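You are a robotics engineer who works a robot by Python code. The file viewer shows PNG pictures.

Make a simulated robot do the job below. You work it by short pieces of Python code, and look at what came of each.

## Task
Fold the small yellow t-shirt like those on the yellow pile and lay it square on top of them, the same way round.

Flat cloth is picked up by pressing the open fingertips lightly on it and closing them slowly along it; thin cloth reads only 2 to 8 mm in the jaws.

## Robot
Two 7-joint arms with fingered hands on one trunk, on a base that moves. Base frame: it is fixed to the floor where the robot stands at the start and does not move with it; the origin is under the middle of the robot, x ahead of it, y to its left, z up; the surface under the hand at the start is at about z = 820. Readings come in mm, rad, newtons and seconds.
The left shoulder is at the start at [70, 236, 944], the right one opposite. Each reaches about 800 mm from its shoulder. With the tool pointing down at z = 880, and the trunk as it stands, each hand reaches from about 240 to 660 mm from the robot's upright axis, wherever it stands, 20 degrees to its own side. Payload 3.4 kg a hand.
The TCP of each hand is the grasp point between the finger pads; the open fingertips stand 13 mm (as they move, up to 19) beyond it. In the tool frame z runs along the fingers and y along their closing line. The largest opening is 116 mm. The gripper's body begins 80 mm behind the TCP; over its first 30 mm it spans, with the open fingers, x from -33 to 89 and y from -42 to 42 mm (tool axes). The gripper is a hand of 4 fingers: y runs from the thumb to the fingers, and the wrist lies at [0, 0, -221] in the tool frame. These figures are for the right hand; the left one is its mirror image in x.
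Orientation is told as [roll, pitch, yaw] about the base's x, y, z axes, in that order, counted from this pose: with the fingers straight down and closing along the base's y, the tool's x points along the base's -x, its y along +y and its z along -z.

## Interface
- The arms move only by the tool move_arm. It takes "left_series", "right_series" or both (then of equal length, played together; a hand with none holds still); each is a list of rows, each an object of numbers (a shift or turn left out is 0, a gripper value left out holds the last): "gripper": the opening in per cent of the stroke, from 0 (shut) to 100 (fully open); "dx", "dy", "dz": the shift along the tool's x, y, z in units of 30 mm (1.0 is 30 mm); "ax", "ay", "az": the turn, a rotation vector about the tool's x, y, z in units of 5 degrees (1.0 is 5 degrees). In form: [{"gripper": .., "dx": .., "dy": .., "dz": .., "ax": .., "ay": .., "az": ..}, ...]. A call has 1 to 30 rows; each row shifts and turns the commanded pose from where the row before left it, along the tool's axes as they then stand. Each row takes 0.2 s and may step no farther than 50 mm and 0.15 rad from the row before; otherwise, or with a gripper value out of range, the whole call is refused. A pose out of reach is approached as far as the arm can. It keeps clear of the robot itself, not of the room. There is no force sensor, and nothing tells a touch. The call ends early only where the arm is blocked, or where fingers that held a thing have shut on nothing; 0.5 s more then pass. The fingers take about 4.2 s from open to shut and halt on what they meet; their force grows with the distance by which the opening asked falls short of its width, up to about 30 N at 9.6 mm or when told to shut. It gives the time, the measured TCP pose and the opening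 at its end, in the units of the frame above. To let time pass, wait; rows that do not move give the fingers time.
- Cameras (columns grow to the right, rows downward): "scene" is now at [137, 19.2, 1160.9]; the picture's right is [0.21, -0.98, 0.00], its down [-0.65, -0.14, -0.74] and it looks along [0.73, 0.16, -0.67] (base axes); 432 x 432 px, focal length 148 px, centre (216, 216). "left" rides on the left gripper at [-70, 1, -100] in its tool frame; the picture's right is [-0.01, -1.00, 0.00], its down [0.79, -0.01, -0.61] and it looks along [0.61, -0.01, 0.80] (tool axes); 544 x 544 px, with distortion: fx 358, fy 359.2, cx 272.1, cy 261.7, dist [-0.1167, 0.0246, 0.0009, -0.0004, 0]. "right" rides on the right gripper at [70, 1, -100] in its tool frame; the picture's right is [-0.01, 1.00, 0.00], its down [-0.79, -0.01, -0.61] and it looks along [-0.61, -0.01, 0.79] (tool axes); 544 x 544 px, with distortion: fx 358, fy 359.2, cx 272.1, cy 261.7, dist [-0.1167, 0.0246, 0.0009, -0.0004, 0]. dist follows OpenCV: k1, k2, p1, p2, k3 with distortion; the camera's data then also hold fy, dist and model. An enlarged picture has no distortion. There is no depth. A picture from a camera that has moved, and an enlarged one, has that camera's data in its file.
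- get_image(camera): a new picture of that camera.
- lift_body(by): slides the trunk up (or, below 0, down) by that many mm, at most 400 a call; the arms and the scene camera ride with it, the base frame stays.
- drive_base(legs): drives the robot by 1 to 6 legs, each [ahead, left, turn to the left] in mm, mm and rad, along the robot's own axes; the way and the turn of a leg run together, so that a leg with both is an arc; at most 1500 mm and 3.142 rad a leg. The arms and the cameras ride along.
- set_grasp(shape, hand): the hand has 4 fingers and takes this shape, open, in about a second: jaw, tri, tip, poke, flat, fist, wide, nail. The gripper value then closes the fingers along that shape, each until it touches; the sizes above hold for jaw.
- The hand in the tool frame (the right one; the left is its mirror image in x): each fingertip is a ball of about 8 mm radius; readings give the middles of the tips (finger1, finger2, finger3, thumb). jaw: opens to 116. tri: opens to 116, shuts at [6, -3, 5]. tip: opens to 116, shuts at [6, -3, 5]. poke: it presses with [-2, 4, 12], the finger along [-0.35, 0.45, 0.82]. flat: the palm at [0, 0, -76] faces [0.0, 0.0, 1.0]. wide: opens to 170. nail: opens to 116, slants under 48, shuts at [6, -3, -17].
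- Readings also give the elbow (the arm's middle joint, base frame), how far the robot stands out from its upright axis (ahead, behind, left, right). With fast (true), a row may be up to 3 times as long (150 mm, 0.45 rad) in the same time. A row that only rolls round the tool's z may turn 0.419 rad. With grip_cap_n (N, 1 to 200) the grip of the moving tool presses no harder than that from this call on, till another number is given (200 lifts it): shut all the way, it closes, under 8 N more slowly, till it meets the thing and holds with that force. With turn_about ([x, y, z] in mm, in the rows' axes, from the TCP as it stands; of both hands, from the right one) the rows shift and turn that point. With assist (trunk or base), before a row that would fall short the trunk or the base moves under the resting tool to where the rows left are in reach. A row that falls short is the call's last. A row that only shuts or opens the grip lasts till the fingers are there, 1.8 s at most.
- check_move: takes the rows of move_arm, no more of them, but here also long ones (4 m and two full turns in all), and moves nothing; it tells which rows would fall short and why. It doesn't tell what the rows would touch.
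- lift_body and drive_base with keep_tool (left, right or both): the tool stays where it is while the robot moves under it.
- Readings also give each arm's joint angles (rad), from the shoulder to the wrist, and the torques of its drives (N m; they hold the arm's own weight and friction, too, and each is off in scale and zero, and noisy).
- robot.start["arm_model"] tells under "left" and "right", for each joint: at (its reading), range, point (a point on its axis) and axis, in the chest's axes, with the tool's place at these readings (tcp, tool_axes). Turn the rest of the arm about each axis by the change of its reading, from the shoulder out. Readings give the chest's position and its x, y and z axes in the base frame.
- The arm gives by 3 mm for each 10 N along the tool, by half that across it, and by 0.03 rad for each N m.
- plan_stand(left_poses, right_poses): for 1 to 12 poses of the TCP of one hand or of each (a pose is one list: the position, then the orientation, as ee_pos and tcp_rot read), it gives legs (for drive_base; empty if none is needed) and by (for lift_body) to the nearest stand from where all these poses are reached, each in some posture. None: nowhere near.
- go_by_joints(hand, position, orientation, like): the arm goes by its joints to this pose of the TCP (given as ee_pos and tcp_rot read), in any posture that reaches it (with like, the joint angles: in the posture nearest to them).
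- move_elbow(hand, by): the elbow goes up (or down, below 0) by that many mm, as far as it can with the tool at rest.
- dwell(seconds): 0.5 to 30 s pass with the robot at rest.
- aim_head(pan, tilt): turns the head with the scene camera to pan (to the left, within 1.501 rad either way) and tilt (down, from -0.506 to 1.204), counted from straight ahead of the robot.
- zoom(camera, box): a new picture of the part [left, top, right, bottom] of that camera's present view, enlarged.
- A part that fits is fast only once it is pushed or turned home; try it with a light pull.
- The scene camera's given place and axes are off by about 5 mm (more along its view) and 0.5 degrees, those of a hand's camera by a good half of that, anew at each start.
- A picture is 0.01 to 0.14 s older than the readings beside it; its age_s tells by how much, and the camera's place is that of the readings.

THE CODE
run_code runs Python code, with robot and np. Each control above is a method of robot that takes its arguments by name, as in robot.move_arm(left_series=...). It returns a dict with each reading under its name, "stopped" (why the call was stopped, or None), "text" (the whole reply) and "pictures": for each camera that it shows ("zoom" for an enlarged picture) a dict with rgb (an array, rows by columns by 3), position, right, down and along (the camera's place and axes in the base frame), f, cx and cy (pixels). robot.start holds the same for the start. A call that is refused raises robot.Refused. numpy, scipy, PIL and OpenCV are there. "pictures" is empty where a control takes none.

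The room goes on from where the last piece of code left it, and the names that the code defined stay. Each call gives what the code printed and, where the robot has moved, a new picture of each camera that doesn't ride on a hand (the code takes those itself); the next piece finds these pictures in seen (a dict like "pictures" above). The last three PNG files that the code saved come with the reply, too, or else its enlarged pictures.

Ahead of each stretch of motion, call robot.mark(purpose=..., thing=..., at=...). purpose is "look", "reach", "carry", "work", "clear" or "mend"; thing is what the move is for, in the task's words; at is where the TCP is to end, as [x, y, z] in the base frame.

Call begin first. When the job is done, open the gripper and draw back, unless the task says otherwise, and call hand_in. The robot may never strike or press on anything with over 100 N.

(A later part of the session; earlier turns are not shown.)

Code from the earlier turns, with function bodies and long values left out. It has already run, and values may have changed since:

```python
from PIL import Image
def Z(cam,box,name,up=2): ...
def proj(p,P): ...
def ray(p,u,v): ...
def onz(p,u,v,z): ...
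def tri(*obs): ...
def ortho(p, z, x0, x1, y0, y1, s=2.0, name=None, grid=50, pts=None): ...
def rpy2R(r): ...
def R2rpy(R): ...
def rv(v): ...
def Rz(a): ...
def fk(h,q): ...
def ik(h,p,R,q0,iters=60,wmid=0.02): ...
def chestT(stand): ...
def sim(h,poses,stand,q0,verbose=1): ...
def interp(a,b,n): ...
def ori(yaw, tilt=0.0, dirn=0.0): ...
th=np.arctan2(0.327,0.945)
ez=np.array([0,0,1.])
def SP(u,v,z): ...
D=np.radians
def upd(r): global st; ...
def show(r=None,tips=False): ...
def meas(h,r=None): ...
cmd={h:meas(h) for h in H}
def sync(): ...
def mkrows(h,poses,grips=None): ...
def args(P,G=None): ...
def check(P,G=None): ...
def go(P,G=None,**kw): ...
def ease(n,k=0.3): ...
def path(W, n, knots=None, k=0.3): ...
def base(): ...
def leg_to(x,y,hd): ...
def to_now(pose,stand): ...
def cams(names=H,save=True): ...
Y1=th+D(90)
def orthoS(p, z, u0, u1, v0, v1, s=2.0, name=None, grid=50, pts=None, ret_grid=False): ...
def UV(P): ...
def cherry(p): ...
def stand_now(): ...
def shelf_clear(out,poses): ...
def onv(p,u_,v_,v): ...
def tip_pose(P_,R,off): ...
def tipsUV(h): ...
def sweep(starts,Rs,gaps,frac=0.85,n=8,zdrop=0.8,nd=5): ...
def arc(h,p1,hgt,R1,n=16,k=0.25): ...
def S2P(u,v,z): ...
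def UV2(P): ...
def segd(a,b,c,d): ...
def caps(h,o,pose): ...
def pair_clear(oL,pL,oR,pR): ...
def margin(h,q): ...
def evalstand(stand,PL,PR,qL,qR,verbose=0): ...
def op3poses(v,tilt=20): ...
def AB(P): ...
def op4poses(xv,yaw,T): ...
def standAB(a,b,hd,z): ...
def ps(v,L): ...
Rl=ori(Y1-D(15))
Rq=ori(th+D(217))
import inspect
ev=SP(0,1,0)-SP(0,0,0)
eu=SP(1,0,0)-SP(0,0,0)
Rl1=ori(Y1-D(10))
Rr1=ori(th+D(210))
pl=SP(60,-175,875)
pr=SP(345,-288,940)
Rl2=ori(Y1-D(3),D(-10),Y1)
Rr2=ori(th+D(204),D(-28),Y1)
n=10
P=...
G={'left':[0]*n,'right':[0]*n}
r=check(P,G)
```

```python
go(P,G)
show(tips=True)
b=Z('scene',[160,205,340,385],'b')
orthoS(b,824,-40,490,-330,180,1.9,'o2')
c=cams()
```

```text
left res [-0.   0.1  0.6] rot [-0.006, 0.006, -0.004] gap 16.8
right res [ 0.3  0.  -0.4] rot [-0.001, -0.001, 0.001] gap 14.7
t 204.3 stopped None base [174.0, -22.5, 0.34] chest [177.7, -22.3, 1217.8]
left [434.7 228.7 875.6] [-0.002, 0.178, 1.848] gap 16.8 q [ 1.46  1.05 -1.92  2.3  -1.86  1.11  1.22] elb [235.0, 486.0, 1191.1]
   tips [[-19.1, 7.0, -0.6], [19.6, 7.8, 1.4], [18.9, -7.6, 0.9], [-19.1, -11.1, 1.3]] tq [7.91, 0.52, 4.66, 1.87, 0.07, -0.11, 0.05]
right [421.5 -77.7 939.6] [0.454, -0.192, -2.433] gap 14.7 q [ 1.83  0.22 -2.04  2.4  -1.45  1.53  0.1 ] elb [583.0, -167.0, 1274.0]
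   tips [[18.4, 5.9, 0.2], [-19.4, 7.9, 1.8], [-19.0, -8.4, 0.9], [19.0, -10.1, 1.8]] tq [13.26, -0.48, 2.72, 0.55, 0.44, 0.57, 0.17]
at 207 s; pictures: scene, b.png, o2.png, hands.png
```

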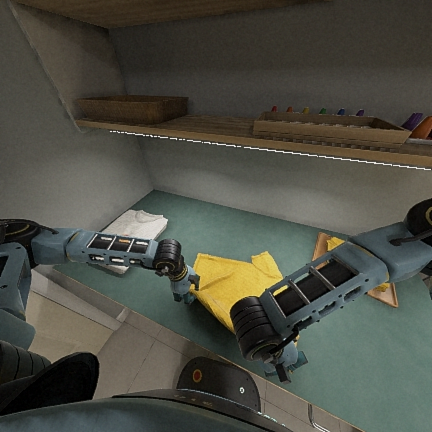

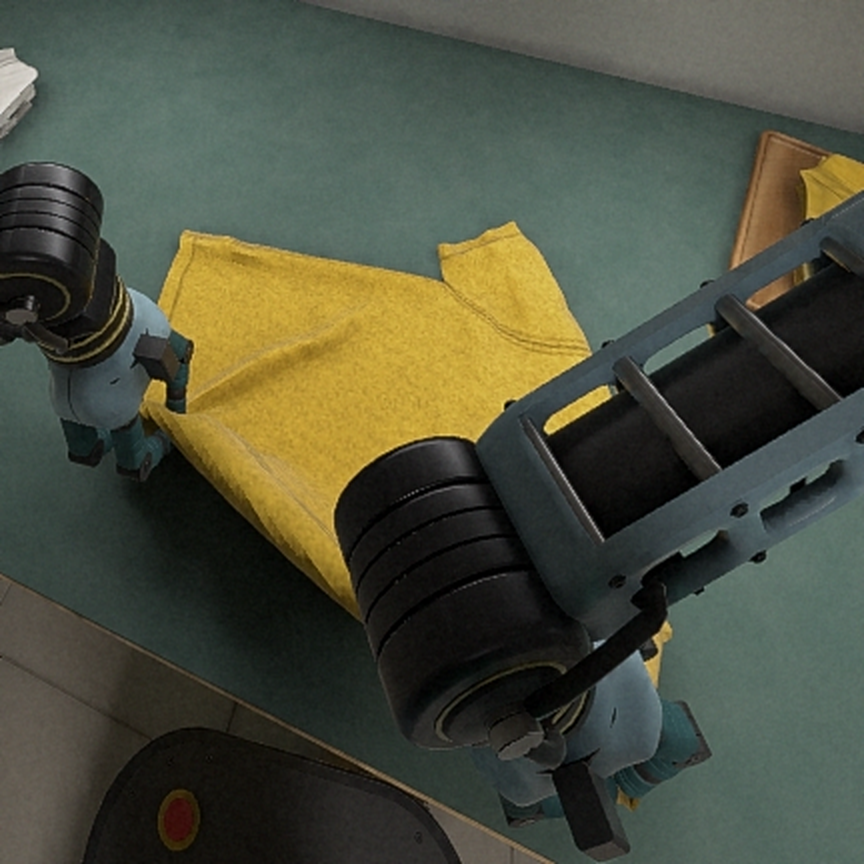

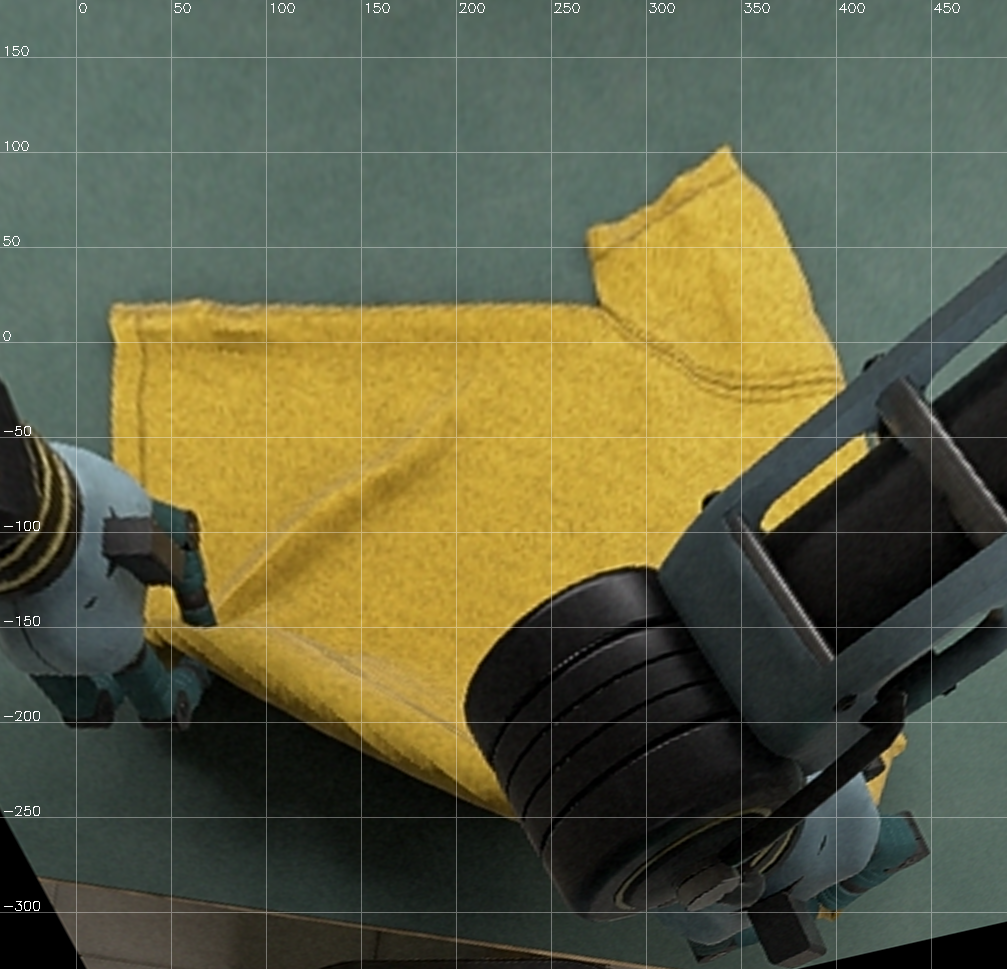

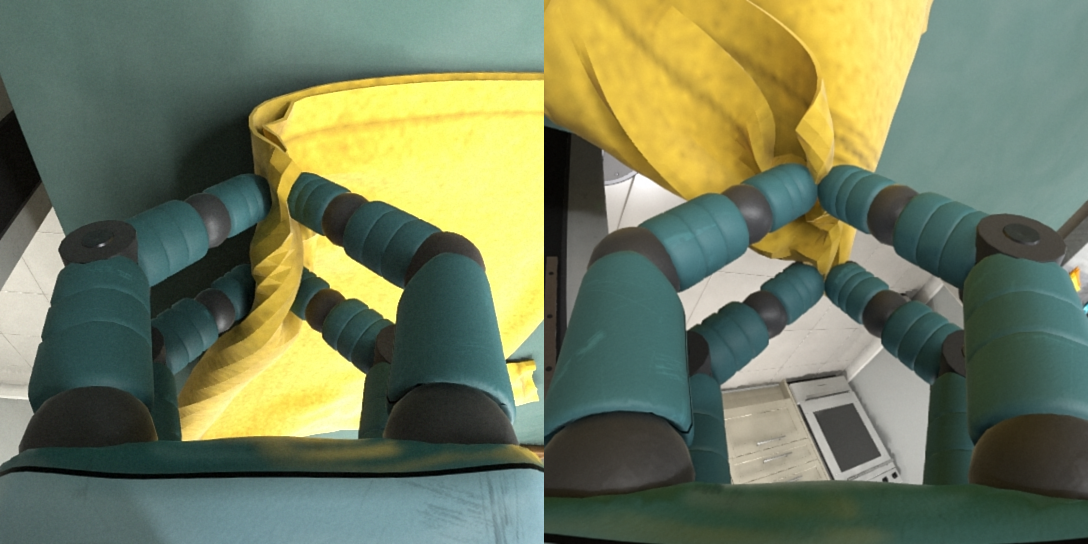

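```python
l1=Z('left',[200,50,380,230],'l1')
l2=Z('left',[150,220,380,450],'l2')
s1=Z('scene',[180,270,250,340],'s1')
```

```text
at 212 s; pictures: l1.png, l2.png, s1.png
```

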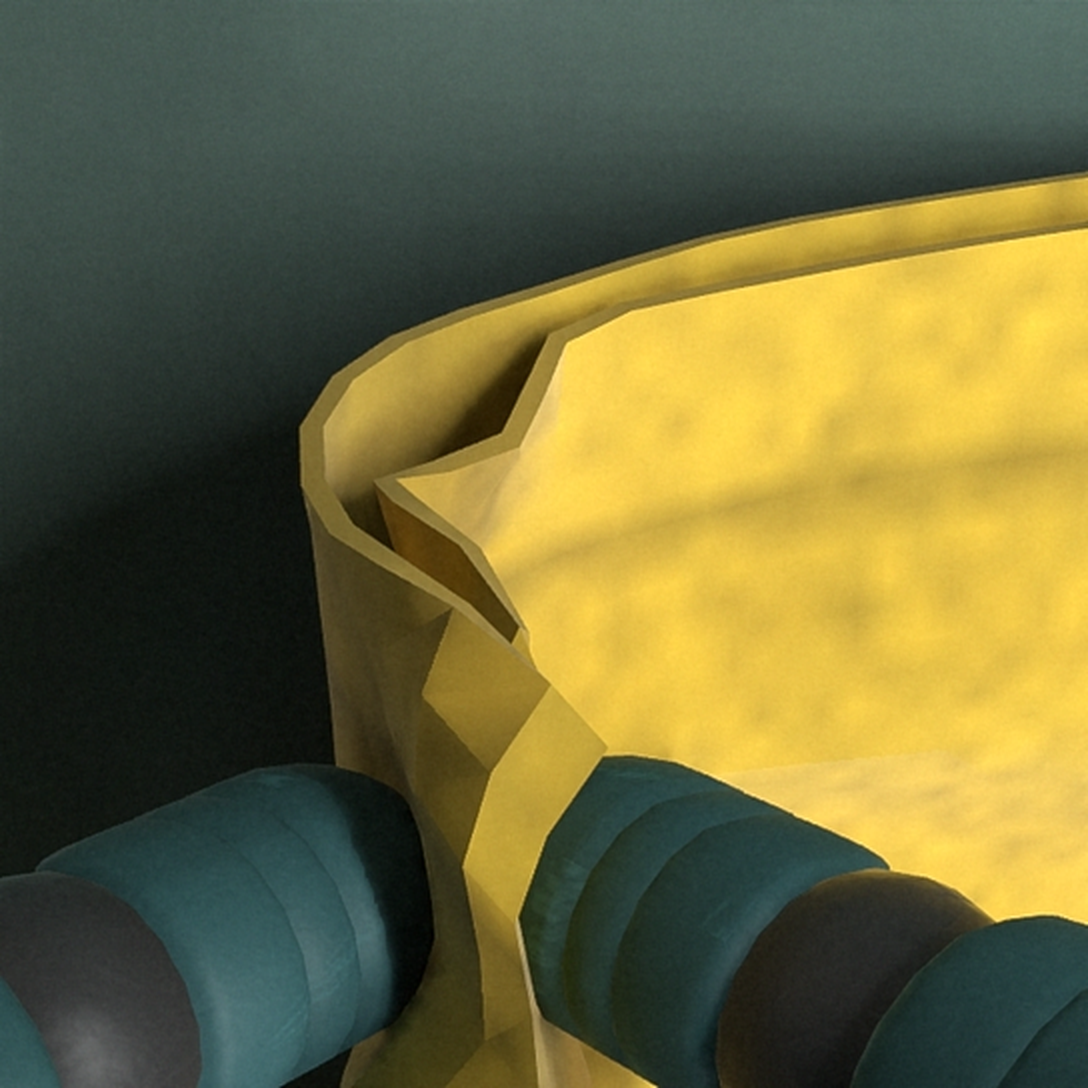

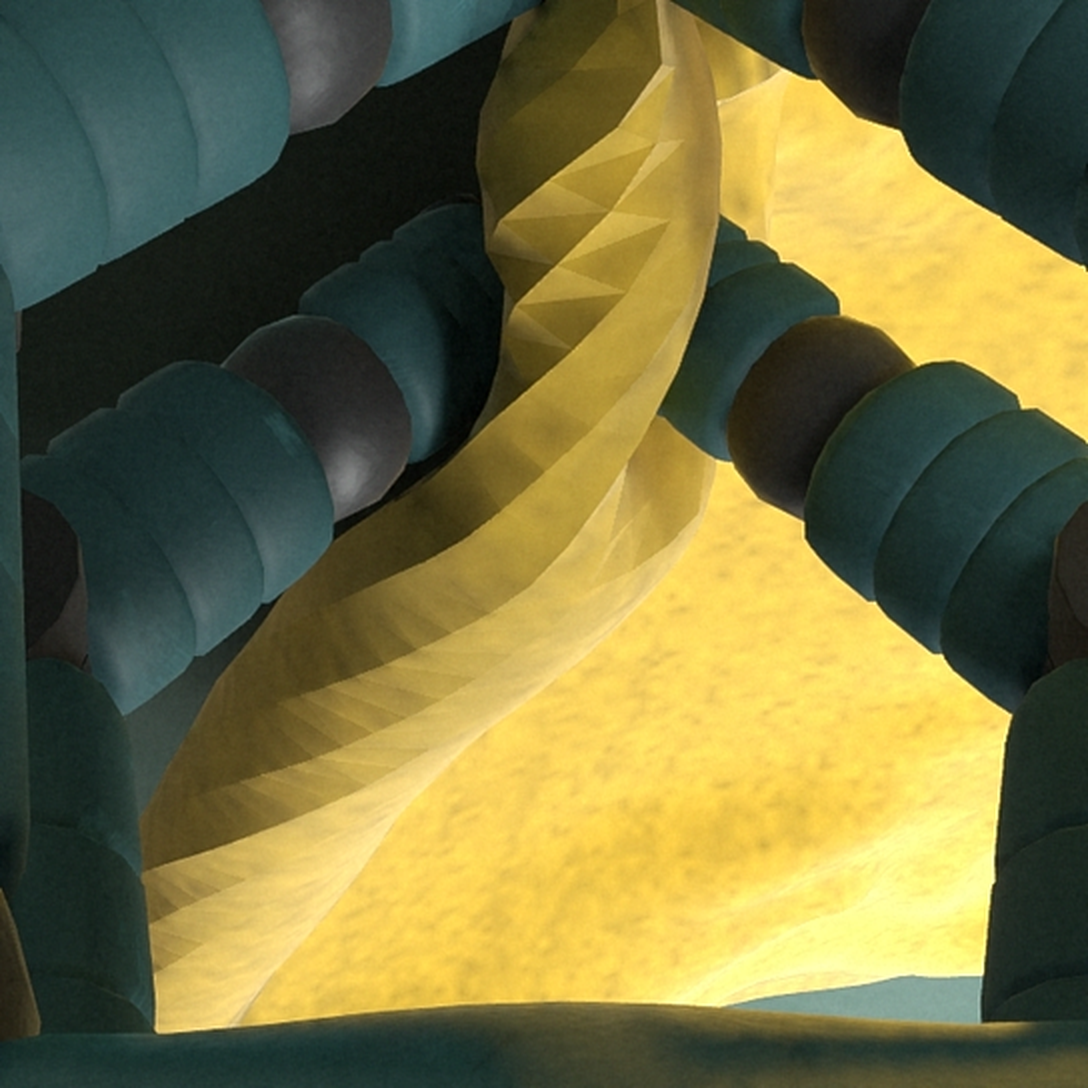

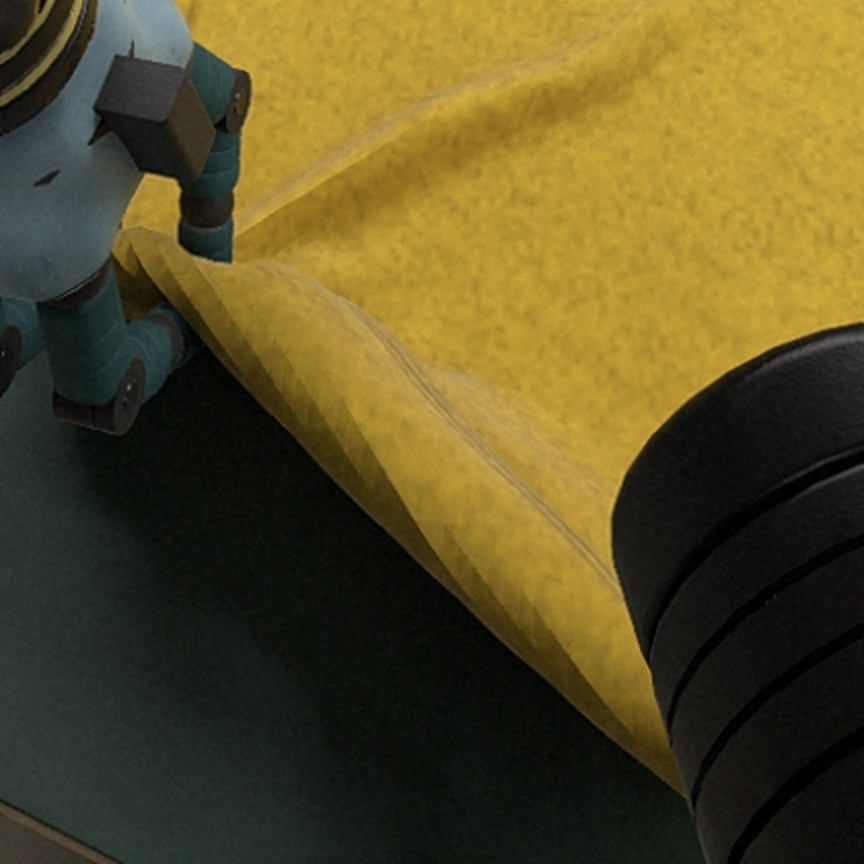

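```python
def onu(p,x,y,u):
    o,d=ray(p,x,y) if isinstance(ray(p,x,y),tuple) else (np.array(p['position']),ray(p,x,y))
    t=(u-(o-SP(0,0,0))@eu)/(d@eu); P_=o+t*d; return np.r_[UV(P_)[:2],P_[2]]
for u in (18,25,32):
    print(u)
    for (x,y) in [(1088,175),(700,242),(480,300),(340,370),(302,440),(310,500),(350,545),(450,610),(550,690),(605,745)]:
        print('  ',onu(l1,x/2,y/2,u).round(0))
print(tipsUV('left'))
```

```text
18
   [  18. -136.  837.]
   [  18. -159.  844.]
   [  18. -171.  851.]
   [  18. -178.  858.]
   [  18. -180.  866.]
   [  18. -179.  872.]
   [  18. -177.  876.]
   [  18. -172.  882.]
   [  18. -168.  889.]
   [  18. -166.  893.]
25
   [  25. -131.  818.]
   [  25. -157.  826.]
   [  25. -171.  833.]
   [  25. -179.  842.]
   [  25. -181.  851.]
   [  25. -180.  858.]
   [  25. -178.  863.]
   [  25. -173.  870.]
   [  25. -168.  877.]
   [  25. -166.  882.]
32
   [  32. -125.  799.]
   [  32. -155.  808.]
   [  32. -171.  816.]
   [  32. -180.  826.]
   [  32. -182.  836.]
   [  32. -181.  844.]
   [  32. -179.  850.]
   [  32. -173.  857.]
   [  32. -168.  866.]
   [  32. -165.  871.]
[array([  40.6 , -180.93]), array([  78.94, -183.88]), array([  79.02, -168.46]), array([  41.94, -162.87])]
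at 212 s; pictures: none, as the robot has not moved
```

```python
p1=SP(60,-214,859); p2=SP(60,-222,905)
robot.mark(purpose='mend',thing='small yellow t-shirt',at=p2.tolist())
Rl3=ori(Y1-D(3),D(-16),Y1)
A=path([cmd['left'],(SP(60,-198,870),ori(Y1-D(3),D(-13),Y1)),(p1,Rl3)],5)
A+= [(p1+ez*0.5,Rl3),(p1+ez*1.5,Rl3),(p1+ez*3,Rl3),(p1+ez*6,Rl3)]
g=[0]*5+[22,28,34,40]
B=path([A[-1],(p2,Rl3)],5); A+=B; g+=[44,48,50,50,50]
go({'left':A},{'left':g})
show()
s1=Z('scene',[165,265,265,365],'s1')
c=cams()
```

```text
left res [-0.2  1.   0.4] rot [-0.004, 0.005, -0.004] gap 49.7
t 216.8 stopped None base [174.0, -22.5, 0.34] chest [177.2, -22.1, 1217.8]
left [390.1 214.2 905.4] [-0.009, 0.281, 1.847] gap 49.7 q [ 1.45  1.26 -1.9   2.51 -1.86  1.08  1.2 ] elb [179.0, 496.0, 1196.0]
right [421.3 -77.6 939.7] [0.456, -0.192, -2.433] gap 14.3 q [ 1.83  0.22 -2.04  2.4  -1.45  1.53  0.1 ] elb [583.0, -166.0, 1274.0]
at 218 s; pictures: scene, s1.png, hands.png
```

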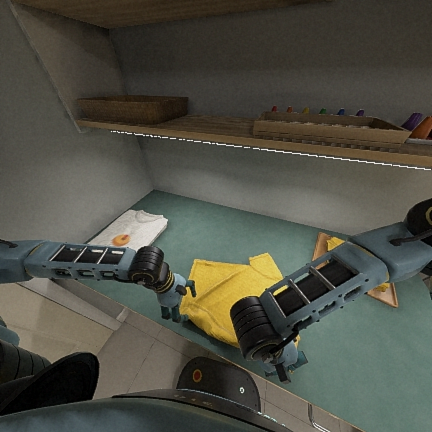

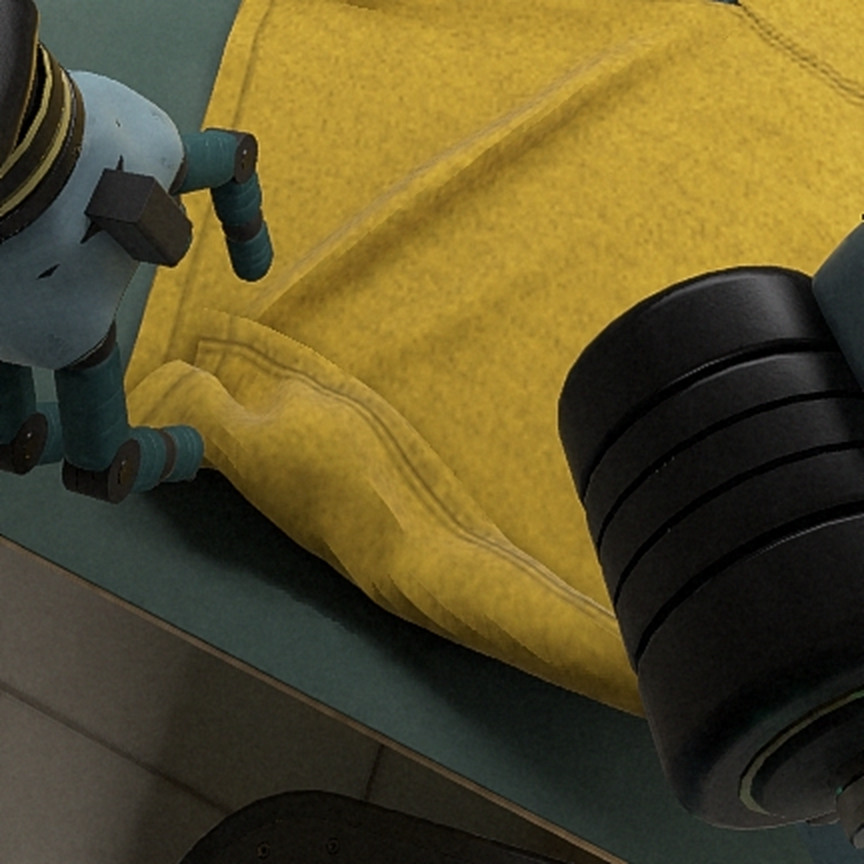

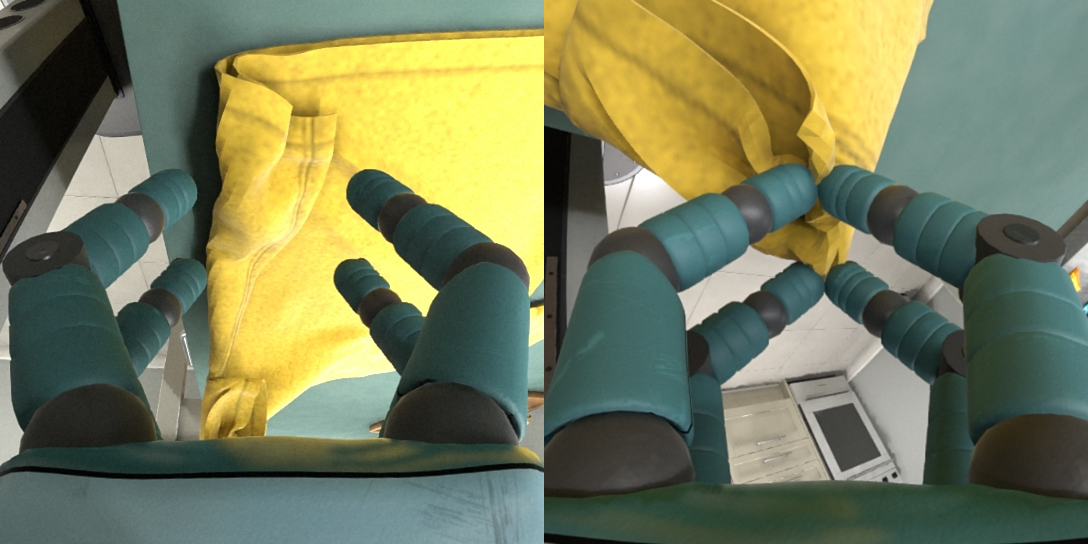

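```python
l1=Z('left',[180,20,400,240],'l1')
l2=Z('left',[130,10,550-6,424],'l2')
orthoS(l2,832,0,200,-260,-100,5,'o1',grid=20)
b=Z('scene',[160,225,320,385],'b')
orthoS(b,826,-20,300,-300,60,2.9,'o2')
l1=Z('left',[180,20,400,240],'l1')
```

```text
at 222 s; pictures: b.png, o2.png, l1.png
```

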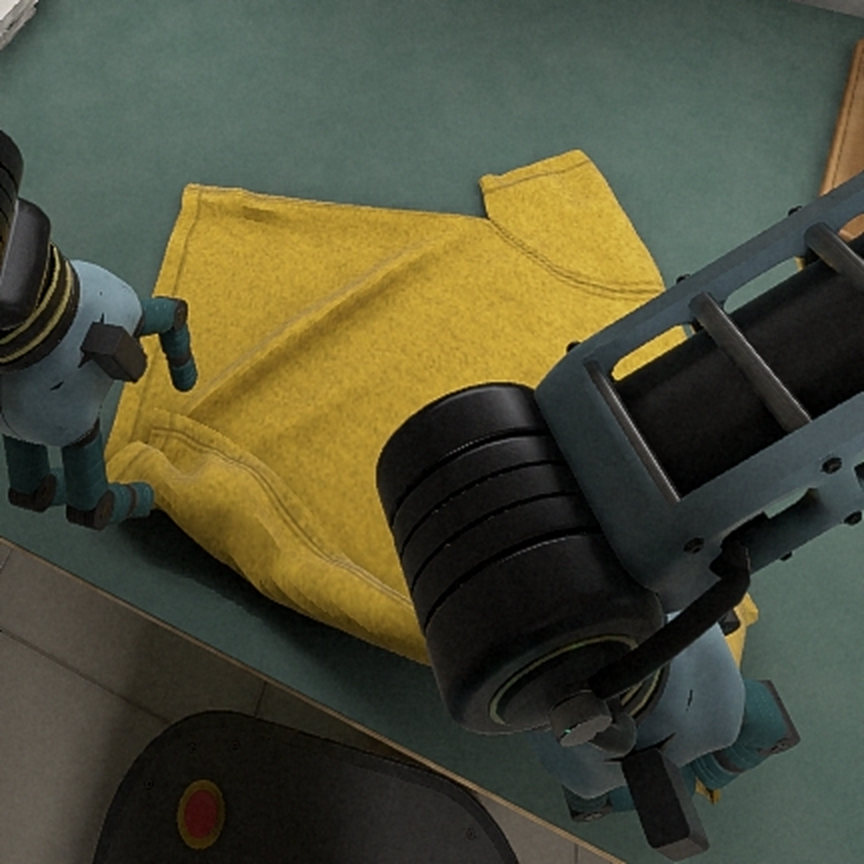

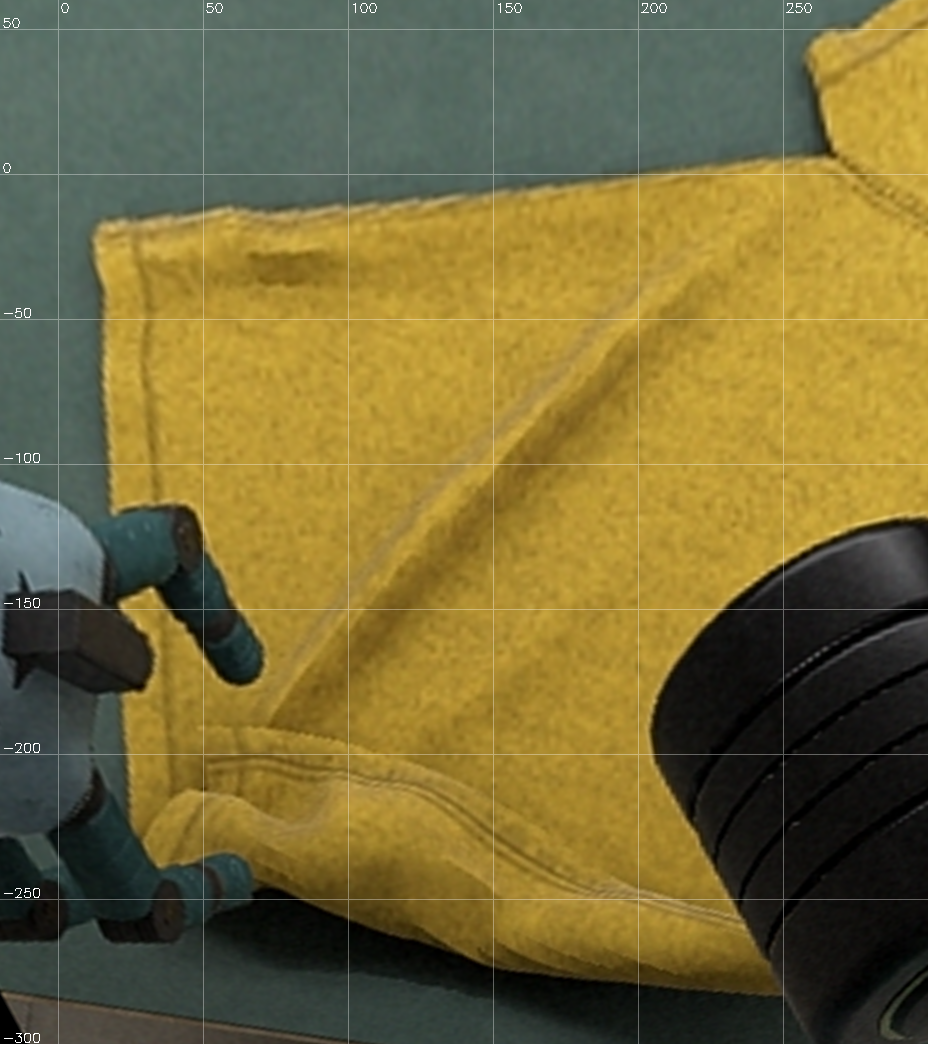

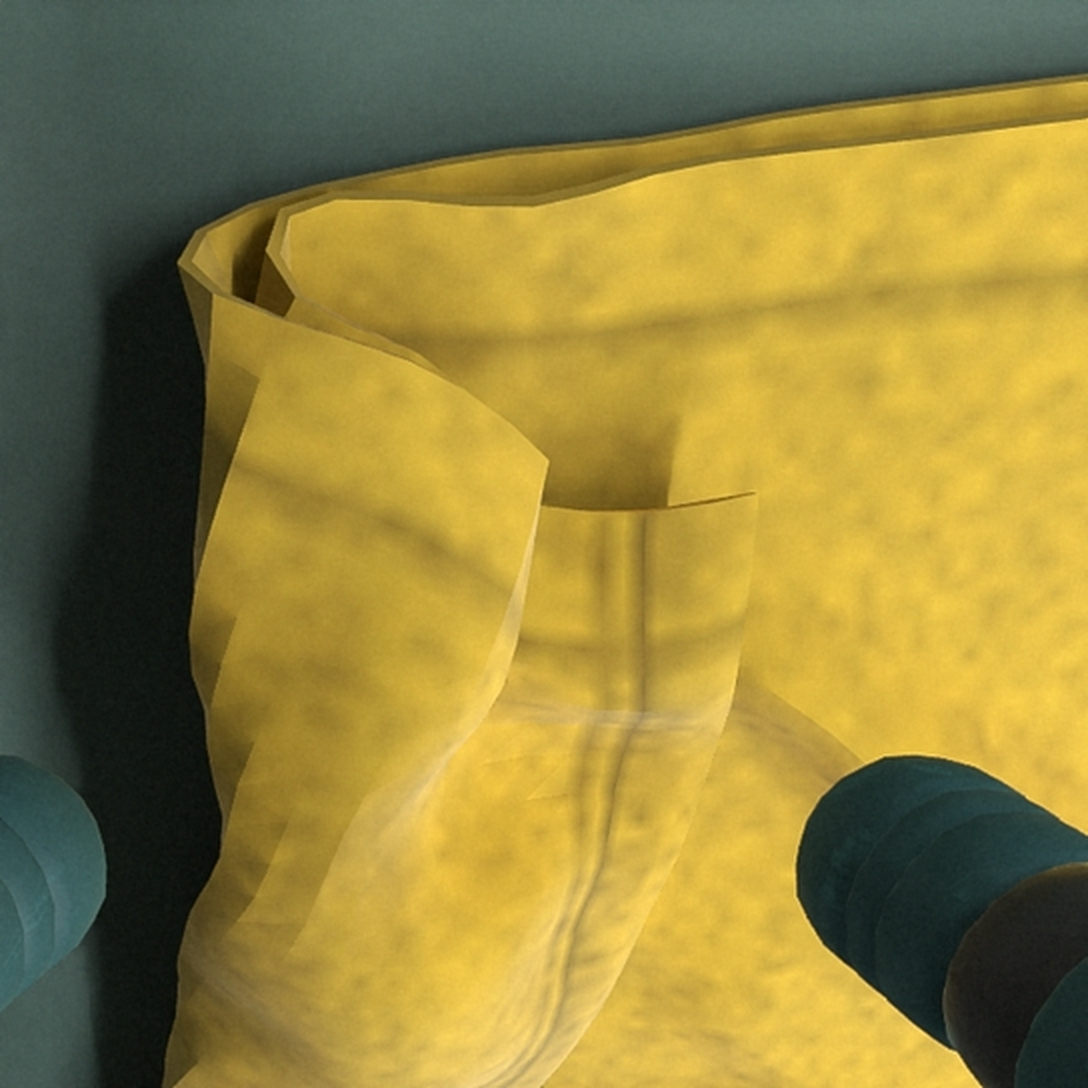

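```python
s1=Z('scene',[172,280,244,352],'s1')
l2=Z('left',[170,70,450,350],'l2')
import PIL.ImageOps as IO
for nm in ('s1','l2'):
    im=np.asarray(Image.open(nm+'.png')).astype(float)
    g_=im[...,0]*0.5+im[...,1]*0.5
    lo,hi=np.percentile(g_[im[...,0]>im[...,2]+40],[3,99.5])
    Image.fromarray(np.clip((g_-lo)/(hi-lo)*255,0,255).astype(np.uint8)).save(nm+'e.png')
print(np.round(s1['position']),np.round(l2['position']), UV(np.array(s1['position'])),UV(np.array(l2['position'])))
```

```text
[ 298.   41. 1434.] [362. 305. 982.] [ 192.96 -365.6  1434.4 ] [ -36.23 -218.15  981.8 ]
at 222 s; pictures: l2.png, s1e.png, l2e.png
```

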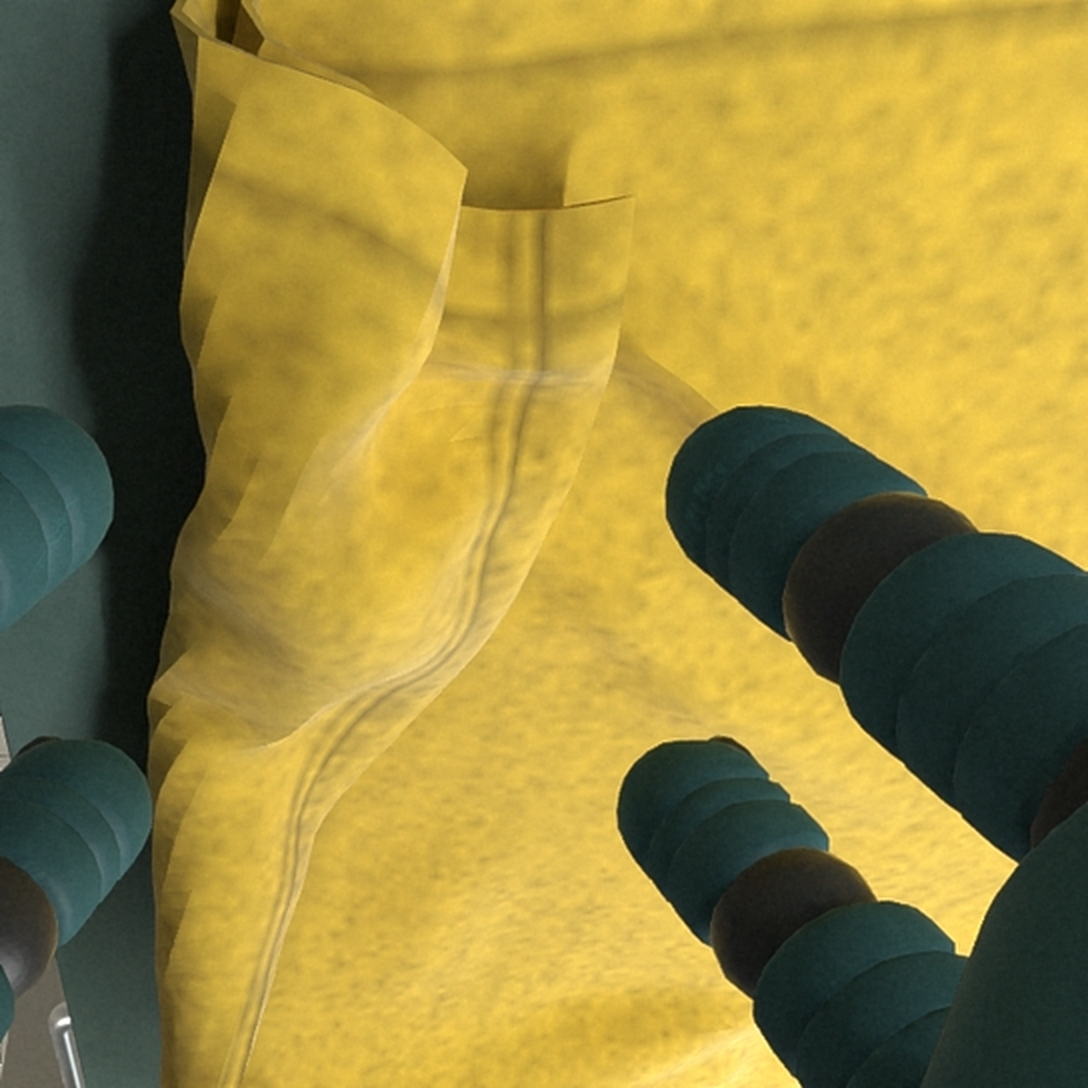

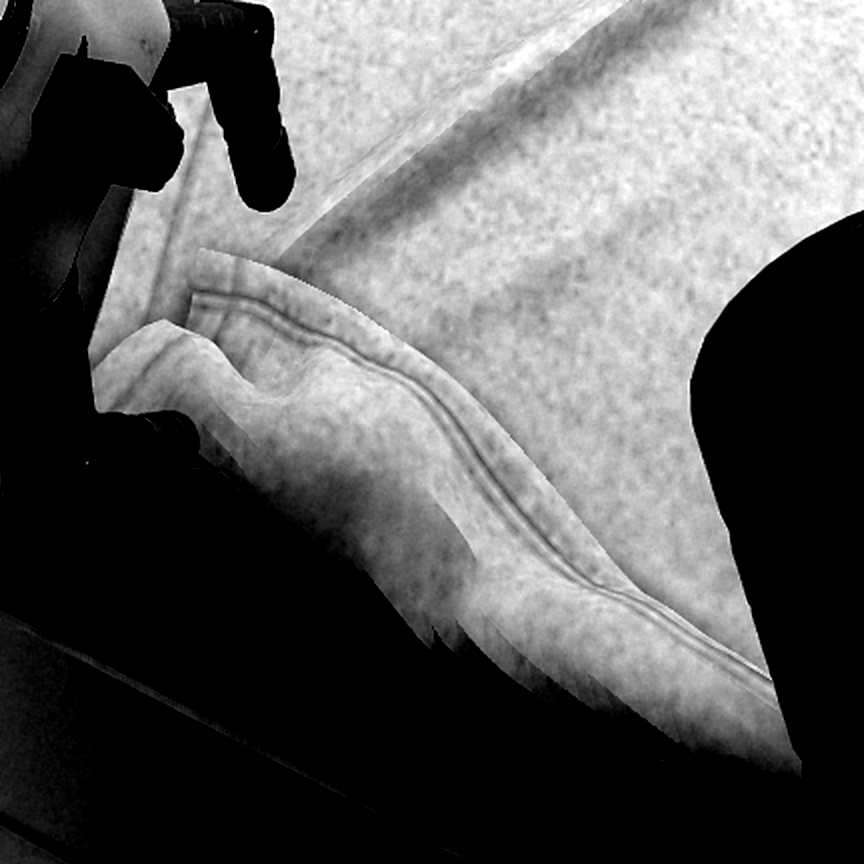

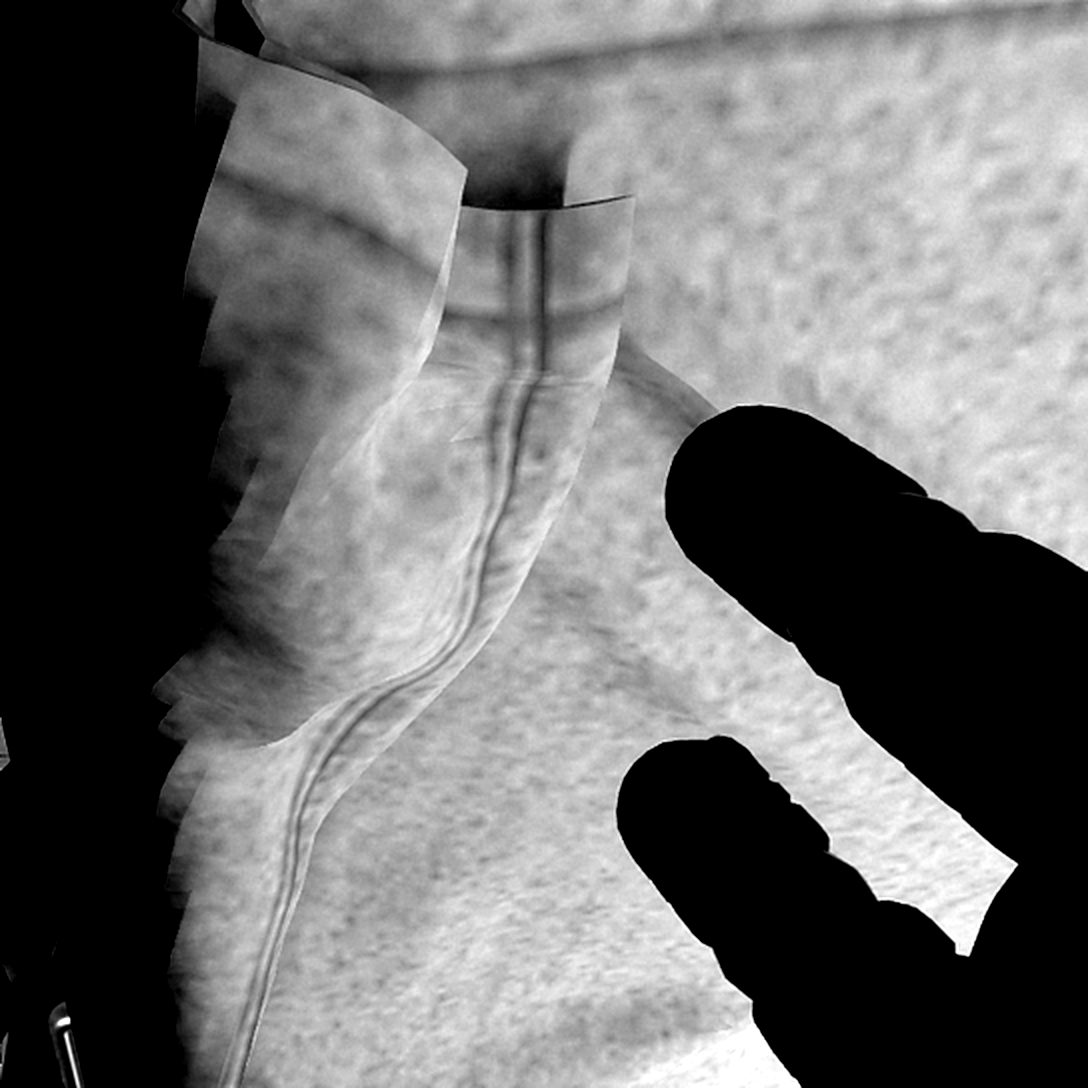

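```python
def T2(a,b_):
    r=tri((l2,a[0]/2,a[1]/2),(s1,b_[0]/2,b_[1]/2)); 
    p=r[0] if isinstance(r,tuple) else r
    return UV(p).round(1), (r[1] if isinstance(r,tuple) else None)
print('corner',T2((633,196),(200,248)))
print('seam@hem',T2((530,210),(192,298)))
print('hemline@edge',T2((624,297),(238,255)))
print('peak',T2((467,172),(165,320)))
print('ridge@edge',T2((617,350),(275,268)))
# curve matching along epipolar lines
def match(cl,cs):
    cs=np.array(cs,float); t=np.linspace(0,1,400); d=np.r_[0,np.cumsum(np.linalg.norm(np.diff(cs,axis=0),axis=1))]; d/=d[-1]
    S=np.c_[np.interp(t,d,cs[:,0]),np.interp(t,d,cs[:,1])]
    o2=np.array(s1['position']); R2=np.array([ray(s1,x/2,y/2) for x,y in S])
    for (x,y) in cl:
        o1=np.array(l2['position']); r1=ray(l2,x/2,y/2)
        n=np.cross(r1,R2); n/=np.linalg.norm(n,axis=1)[:,None]; e=np.abs(n@(o2-o1)-0); i=e.argmin()
        print((x,y),S[i].round(0),T2((x,y),S[i]))
match([(610,380),(580,465),(545,540),(505,610),(460,675),(390,745),(320,830)],[(200,248),(275,268),(350,305),(430,362),(500,430),(570,510),(632,582),(700,630)])
print()
match([(525,380),(505,480),(480,570),(465,630),(410,680),(340,730),(300,810)],[(192,298),(250,302),(300,330),(340,345),(410,385),(460,440),(510,505),(570,570),(620,597)])
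```

```text
corner (array([  50.9, -193.2,  836.1]), [0.6, 0.6])
seam@hem (array([  53.1, -205.7,  834.1]), [1.2, 1.2])
hemline@edge (array([  63.4, -193.1,  838. ]), [0.5, 0.5])
peak (array([  47.5, -213.3,  834.6]), [1.1, 1.1])
ridge@edge (array([  74.7, -192.6,  833.4]), [0.6, 0.6])
(610, 380) [275. 268.] (array([  75.6, -194. ,  838.5]), [0.6, 0.6])
(580, 465) [275. 268.] (array([  78.2, -198.5,  852.1]), [0.1, 0.1])
(545, 540) [228. 255.] (array([  68.7, -205.1,  875.2]), [0.0, 0.0])
(505, 610) [414. 350.] (array([ 122.5, -206.1,  836.2]), [0.0, 0.0])
(460, 675) [462. 393.] (array([ 139. , -213.5,  835.8]), [0.0, 0.0])
(390, 745) [538. 474.] (array([ 164.8, -226.8,  831.2]), [0.0, 0.0])
(320, 830) [612. 559.] (array([ 189.1, -242.3,  834.2]), [0.0, 0.0])

(525, 380) [340. 345.] (array([  96.9, -202.4,  810.4]), [0.4, 0.4])
(505, 480) [340. 345.] (array([ 100. , -207.1,  829.9]), [0.8, 0.8])
(480, 570) [340. 345.] (array([ 102.5, -211.5,  846.2]), [0.7, 0.7])
(465, 630) [340. 345.] (array([ 104.1, -214.1,  856.4]), [0.7, 0.7])
(410, 680) [219. 300.] (array([  73.6, -220.7,  890.8]), [0.0, 0.0])
(340, 730) [509. 504.] (array([ 158.5, -235.9,  832. ]), [0.0, 0.0])
(300, 810) [544. 542.] (array([ 170.4, -244.3,  841.7]), [0.0, 0.0])
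at 222 s; pictures: none, as the robot has not moved
```

```python
Rl=ori(Y1-D(18))
p0=SP(112,-215.5,838)
robot.mark(purpose='mend',thing='small yellow t-shirt',at=SP(108,-228,837).tolist())
A=path([cmd['left'],(SP(106,-216,872),Rl),(p0+ez*14,Rl)],7); g=list(np.linspace(46,30,7))
old=cmd['left']; cmd['left']=A[-1]
P,G=sweep({'left':p0},{'left':Rl},{'left':30},frac=0.85,n=7,zdrop=0.5,nd=3)
cmd['left']=old
P={'left':A+P['left']}; G={'left':g+G['left']}
r=robot.check_move(**args(P,G)); print(r['text'][:200])
if 'every row is in reach' in r['text']:
    go(P,G); show(tips=True); c=cams(); s1=Z('scene',[165,265,265,365],'s1')
```

```text
every row is in reach
left fingertips at the last pose, as now bent (base frame): [[367.0, 184.0, 833.0], [368.0, 146.0, 833.0], [434.0, 147.0, 833.0], [433.0, 185.0, 833.0]]
left res [ 0.2 -0.2  0.6] rot [-0.005, 0.002, -0.002] gap 13.6
t 225.7 stopped None base [174.0, -22.5, 0.34] chest [177.7, -22.5, 1216.9]
left [400.9 165.7 838.1] [0.002, 0.005, 1.588] gap 13.6 q [ 1.38  0.69 -2.    2.3  -2.07  1.27  1.39] elb [319.0, 441.0, 1162.0]
   tips [[-19.6, 6.3, -0.1], [18.8, 7.6, 1.3], [18.9, -7.8, 1.0], [-19.2, -9.5, 2.0]] tq [8.02, 0.66, 3.92, 2.7, 0.04, 0.03, 0.05]
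right [421.4 -78.  939.6] [0.456, -0.192, -2.433] gap 14.3 q [ 1.83  0.22 -2.04  2.4  -1.44  1.53  0.1 ] elb [583.0, -167.0, 1273.0]
   tips [[18.4, 5.9, 0.2], [-19.4, 7.9, 1.8], [-19.0, -8.4, 0.9], [19.0, -10.1, 1.8]] tq [13.77, -0.11, 2.42, 0.35, 0.33, 0.53, 0.15]
at 227 s; pictures: scene, hands.png, s1.png
```

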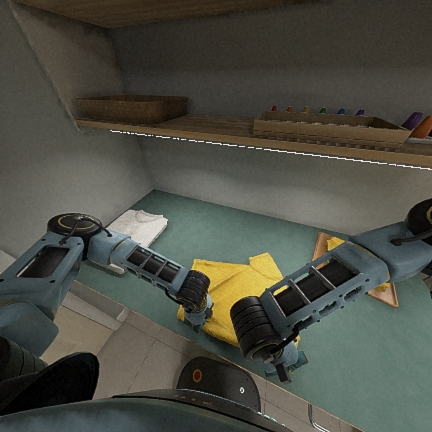

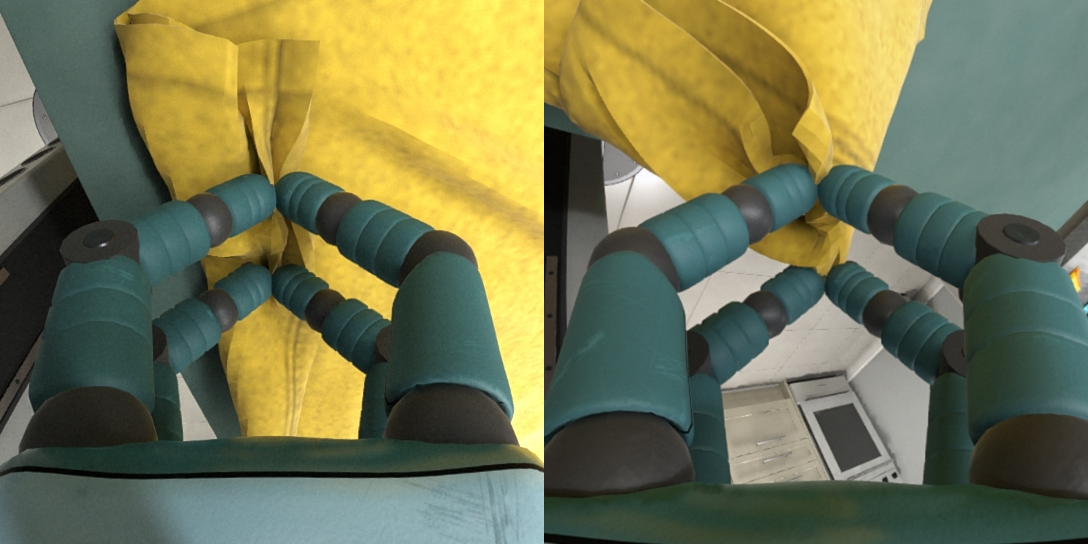

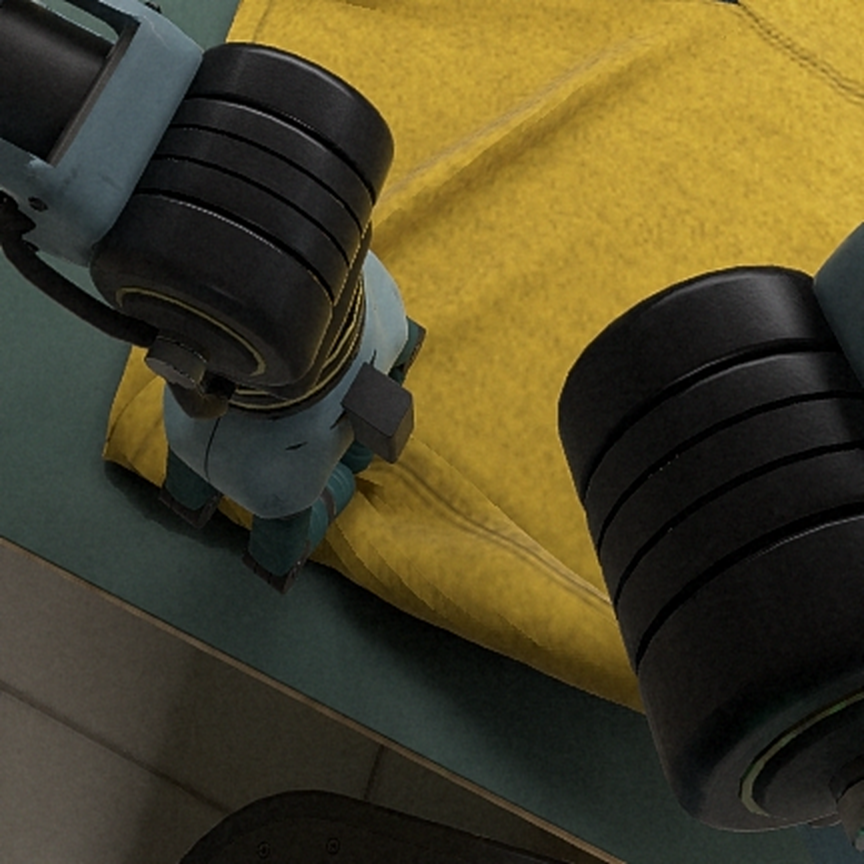

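```python
p1=SP(94,-277,874)
robot.mark(purpose='mend',thing='small yellow t-shirt',at=p1.tolist())
Rl4=ori(Y1+D(2),D(-22),th)
A=path([cmd['left'],(SP(105,-234,858),ori(Y1-D(13),D(-4),th)),(SP(98,-256,875),ori(Y1-D(4),D(-14),th)),(p1,Rl4)],9)
P={'left':A};G={'left':[0]*9}
r=robot.check_move(**args(P,G)); print(r['text'][:200])
if 'every row is in reach' in r['text']:
    go(P,G); show(tips=True); c=cams(); b=Z('scene',[160,225,320,385],'b'); orthoS(b,824,-40,490,-330,130,1.9,'o2')
```

```text
every row is in reach
left fingertips at the last pose, as now bent (base frame): [[338.0, 179.0, 877.0], [350.0, 143.0, 876.0], [363.0, 148.0, 870.0], [350.0, 184.0, 869.0]]
left res [ 0.3 -0.4  0.9] rot [-0.0, 0.003, -0.0] gap 13.6
t 229.4 stopped None base [174.0, -22.5, 0.34] chest [177.7, -22.4, 1218.6]
left [349.8 162.7 874.9] [0.387, -0.014, 1.936] gap 13.6 q [ 1.38  0.77 -1.9   2.26 -1.58  1.34  1.5 ] elb [303.0, 453.0, 1168.0]
   tips [[-19.6, 6.3, -0.1], [18.8, 7.6, 1.3], [18.5, -6.7, 0.9], [-19.2, -9.5, 2.0]] tq [8.07, -0.09, 4.29, 2.04, 0.34, 0.09, 0.09]
right [421.4 -77.9 939.6] [0.456, -0.192, -2.433] gap 14.3 q [ 1.82  0.22 -2.04  2.4  -1.45  1.53  0.1 ] elb [583.0, -166.0, 1274.0]
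   tips [[18.4, 5.9, 0.2], [-19.4, 7.9, 1.8], [-19.0, -8.4, 0.9], [19.0, -10.1, 1.8]] tq [13.98, -0.38, 2.49, 0.37, 0.34, 0.55, 0.14]
at 230 s; pictures: scene, hands.png, b.png, o2.png
```

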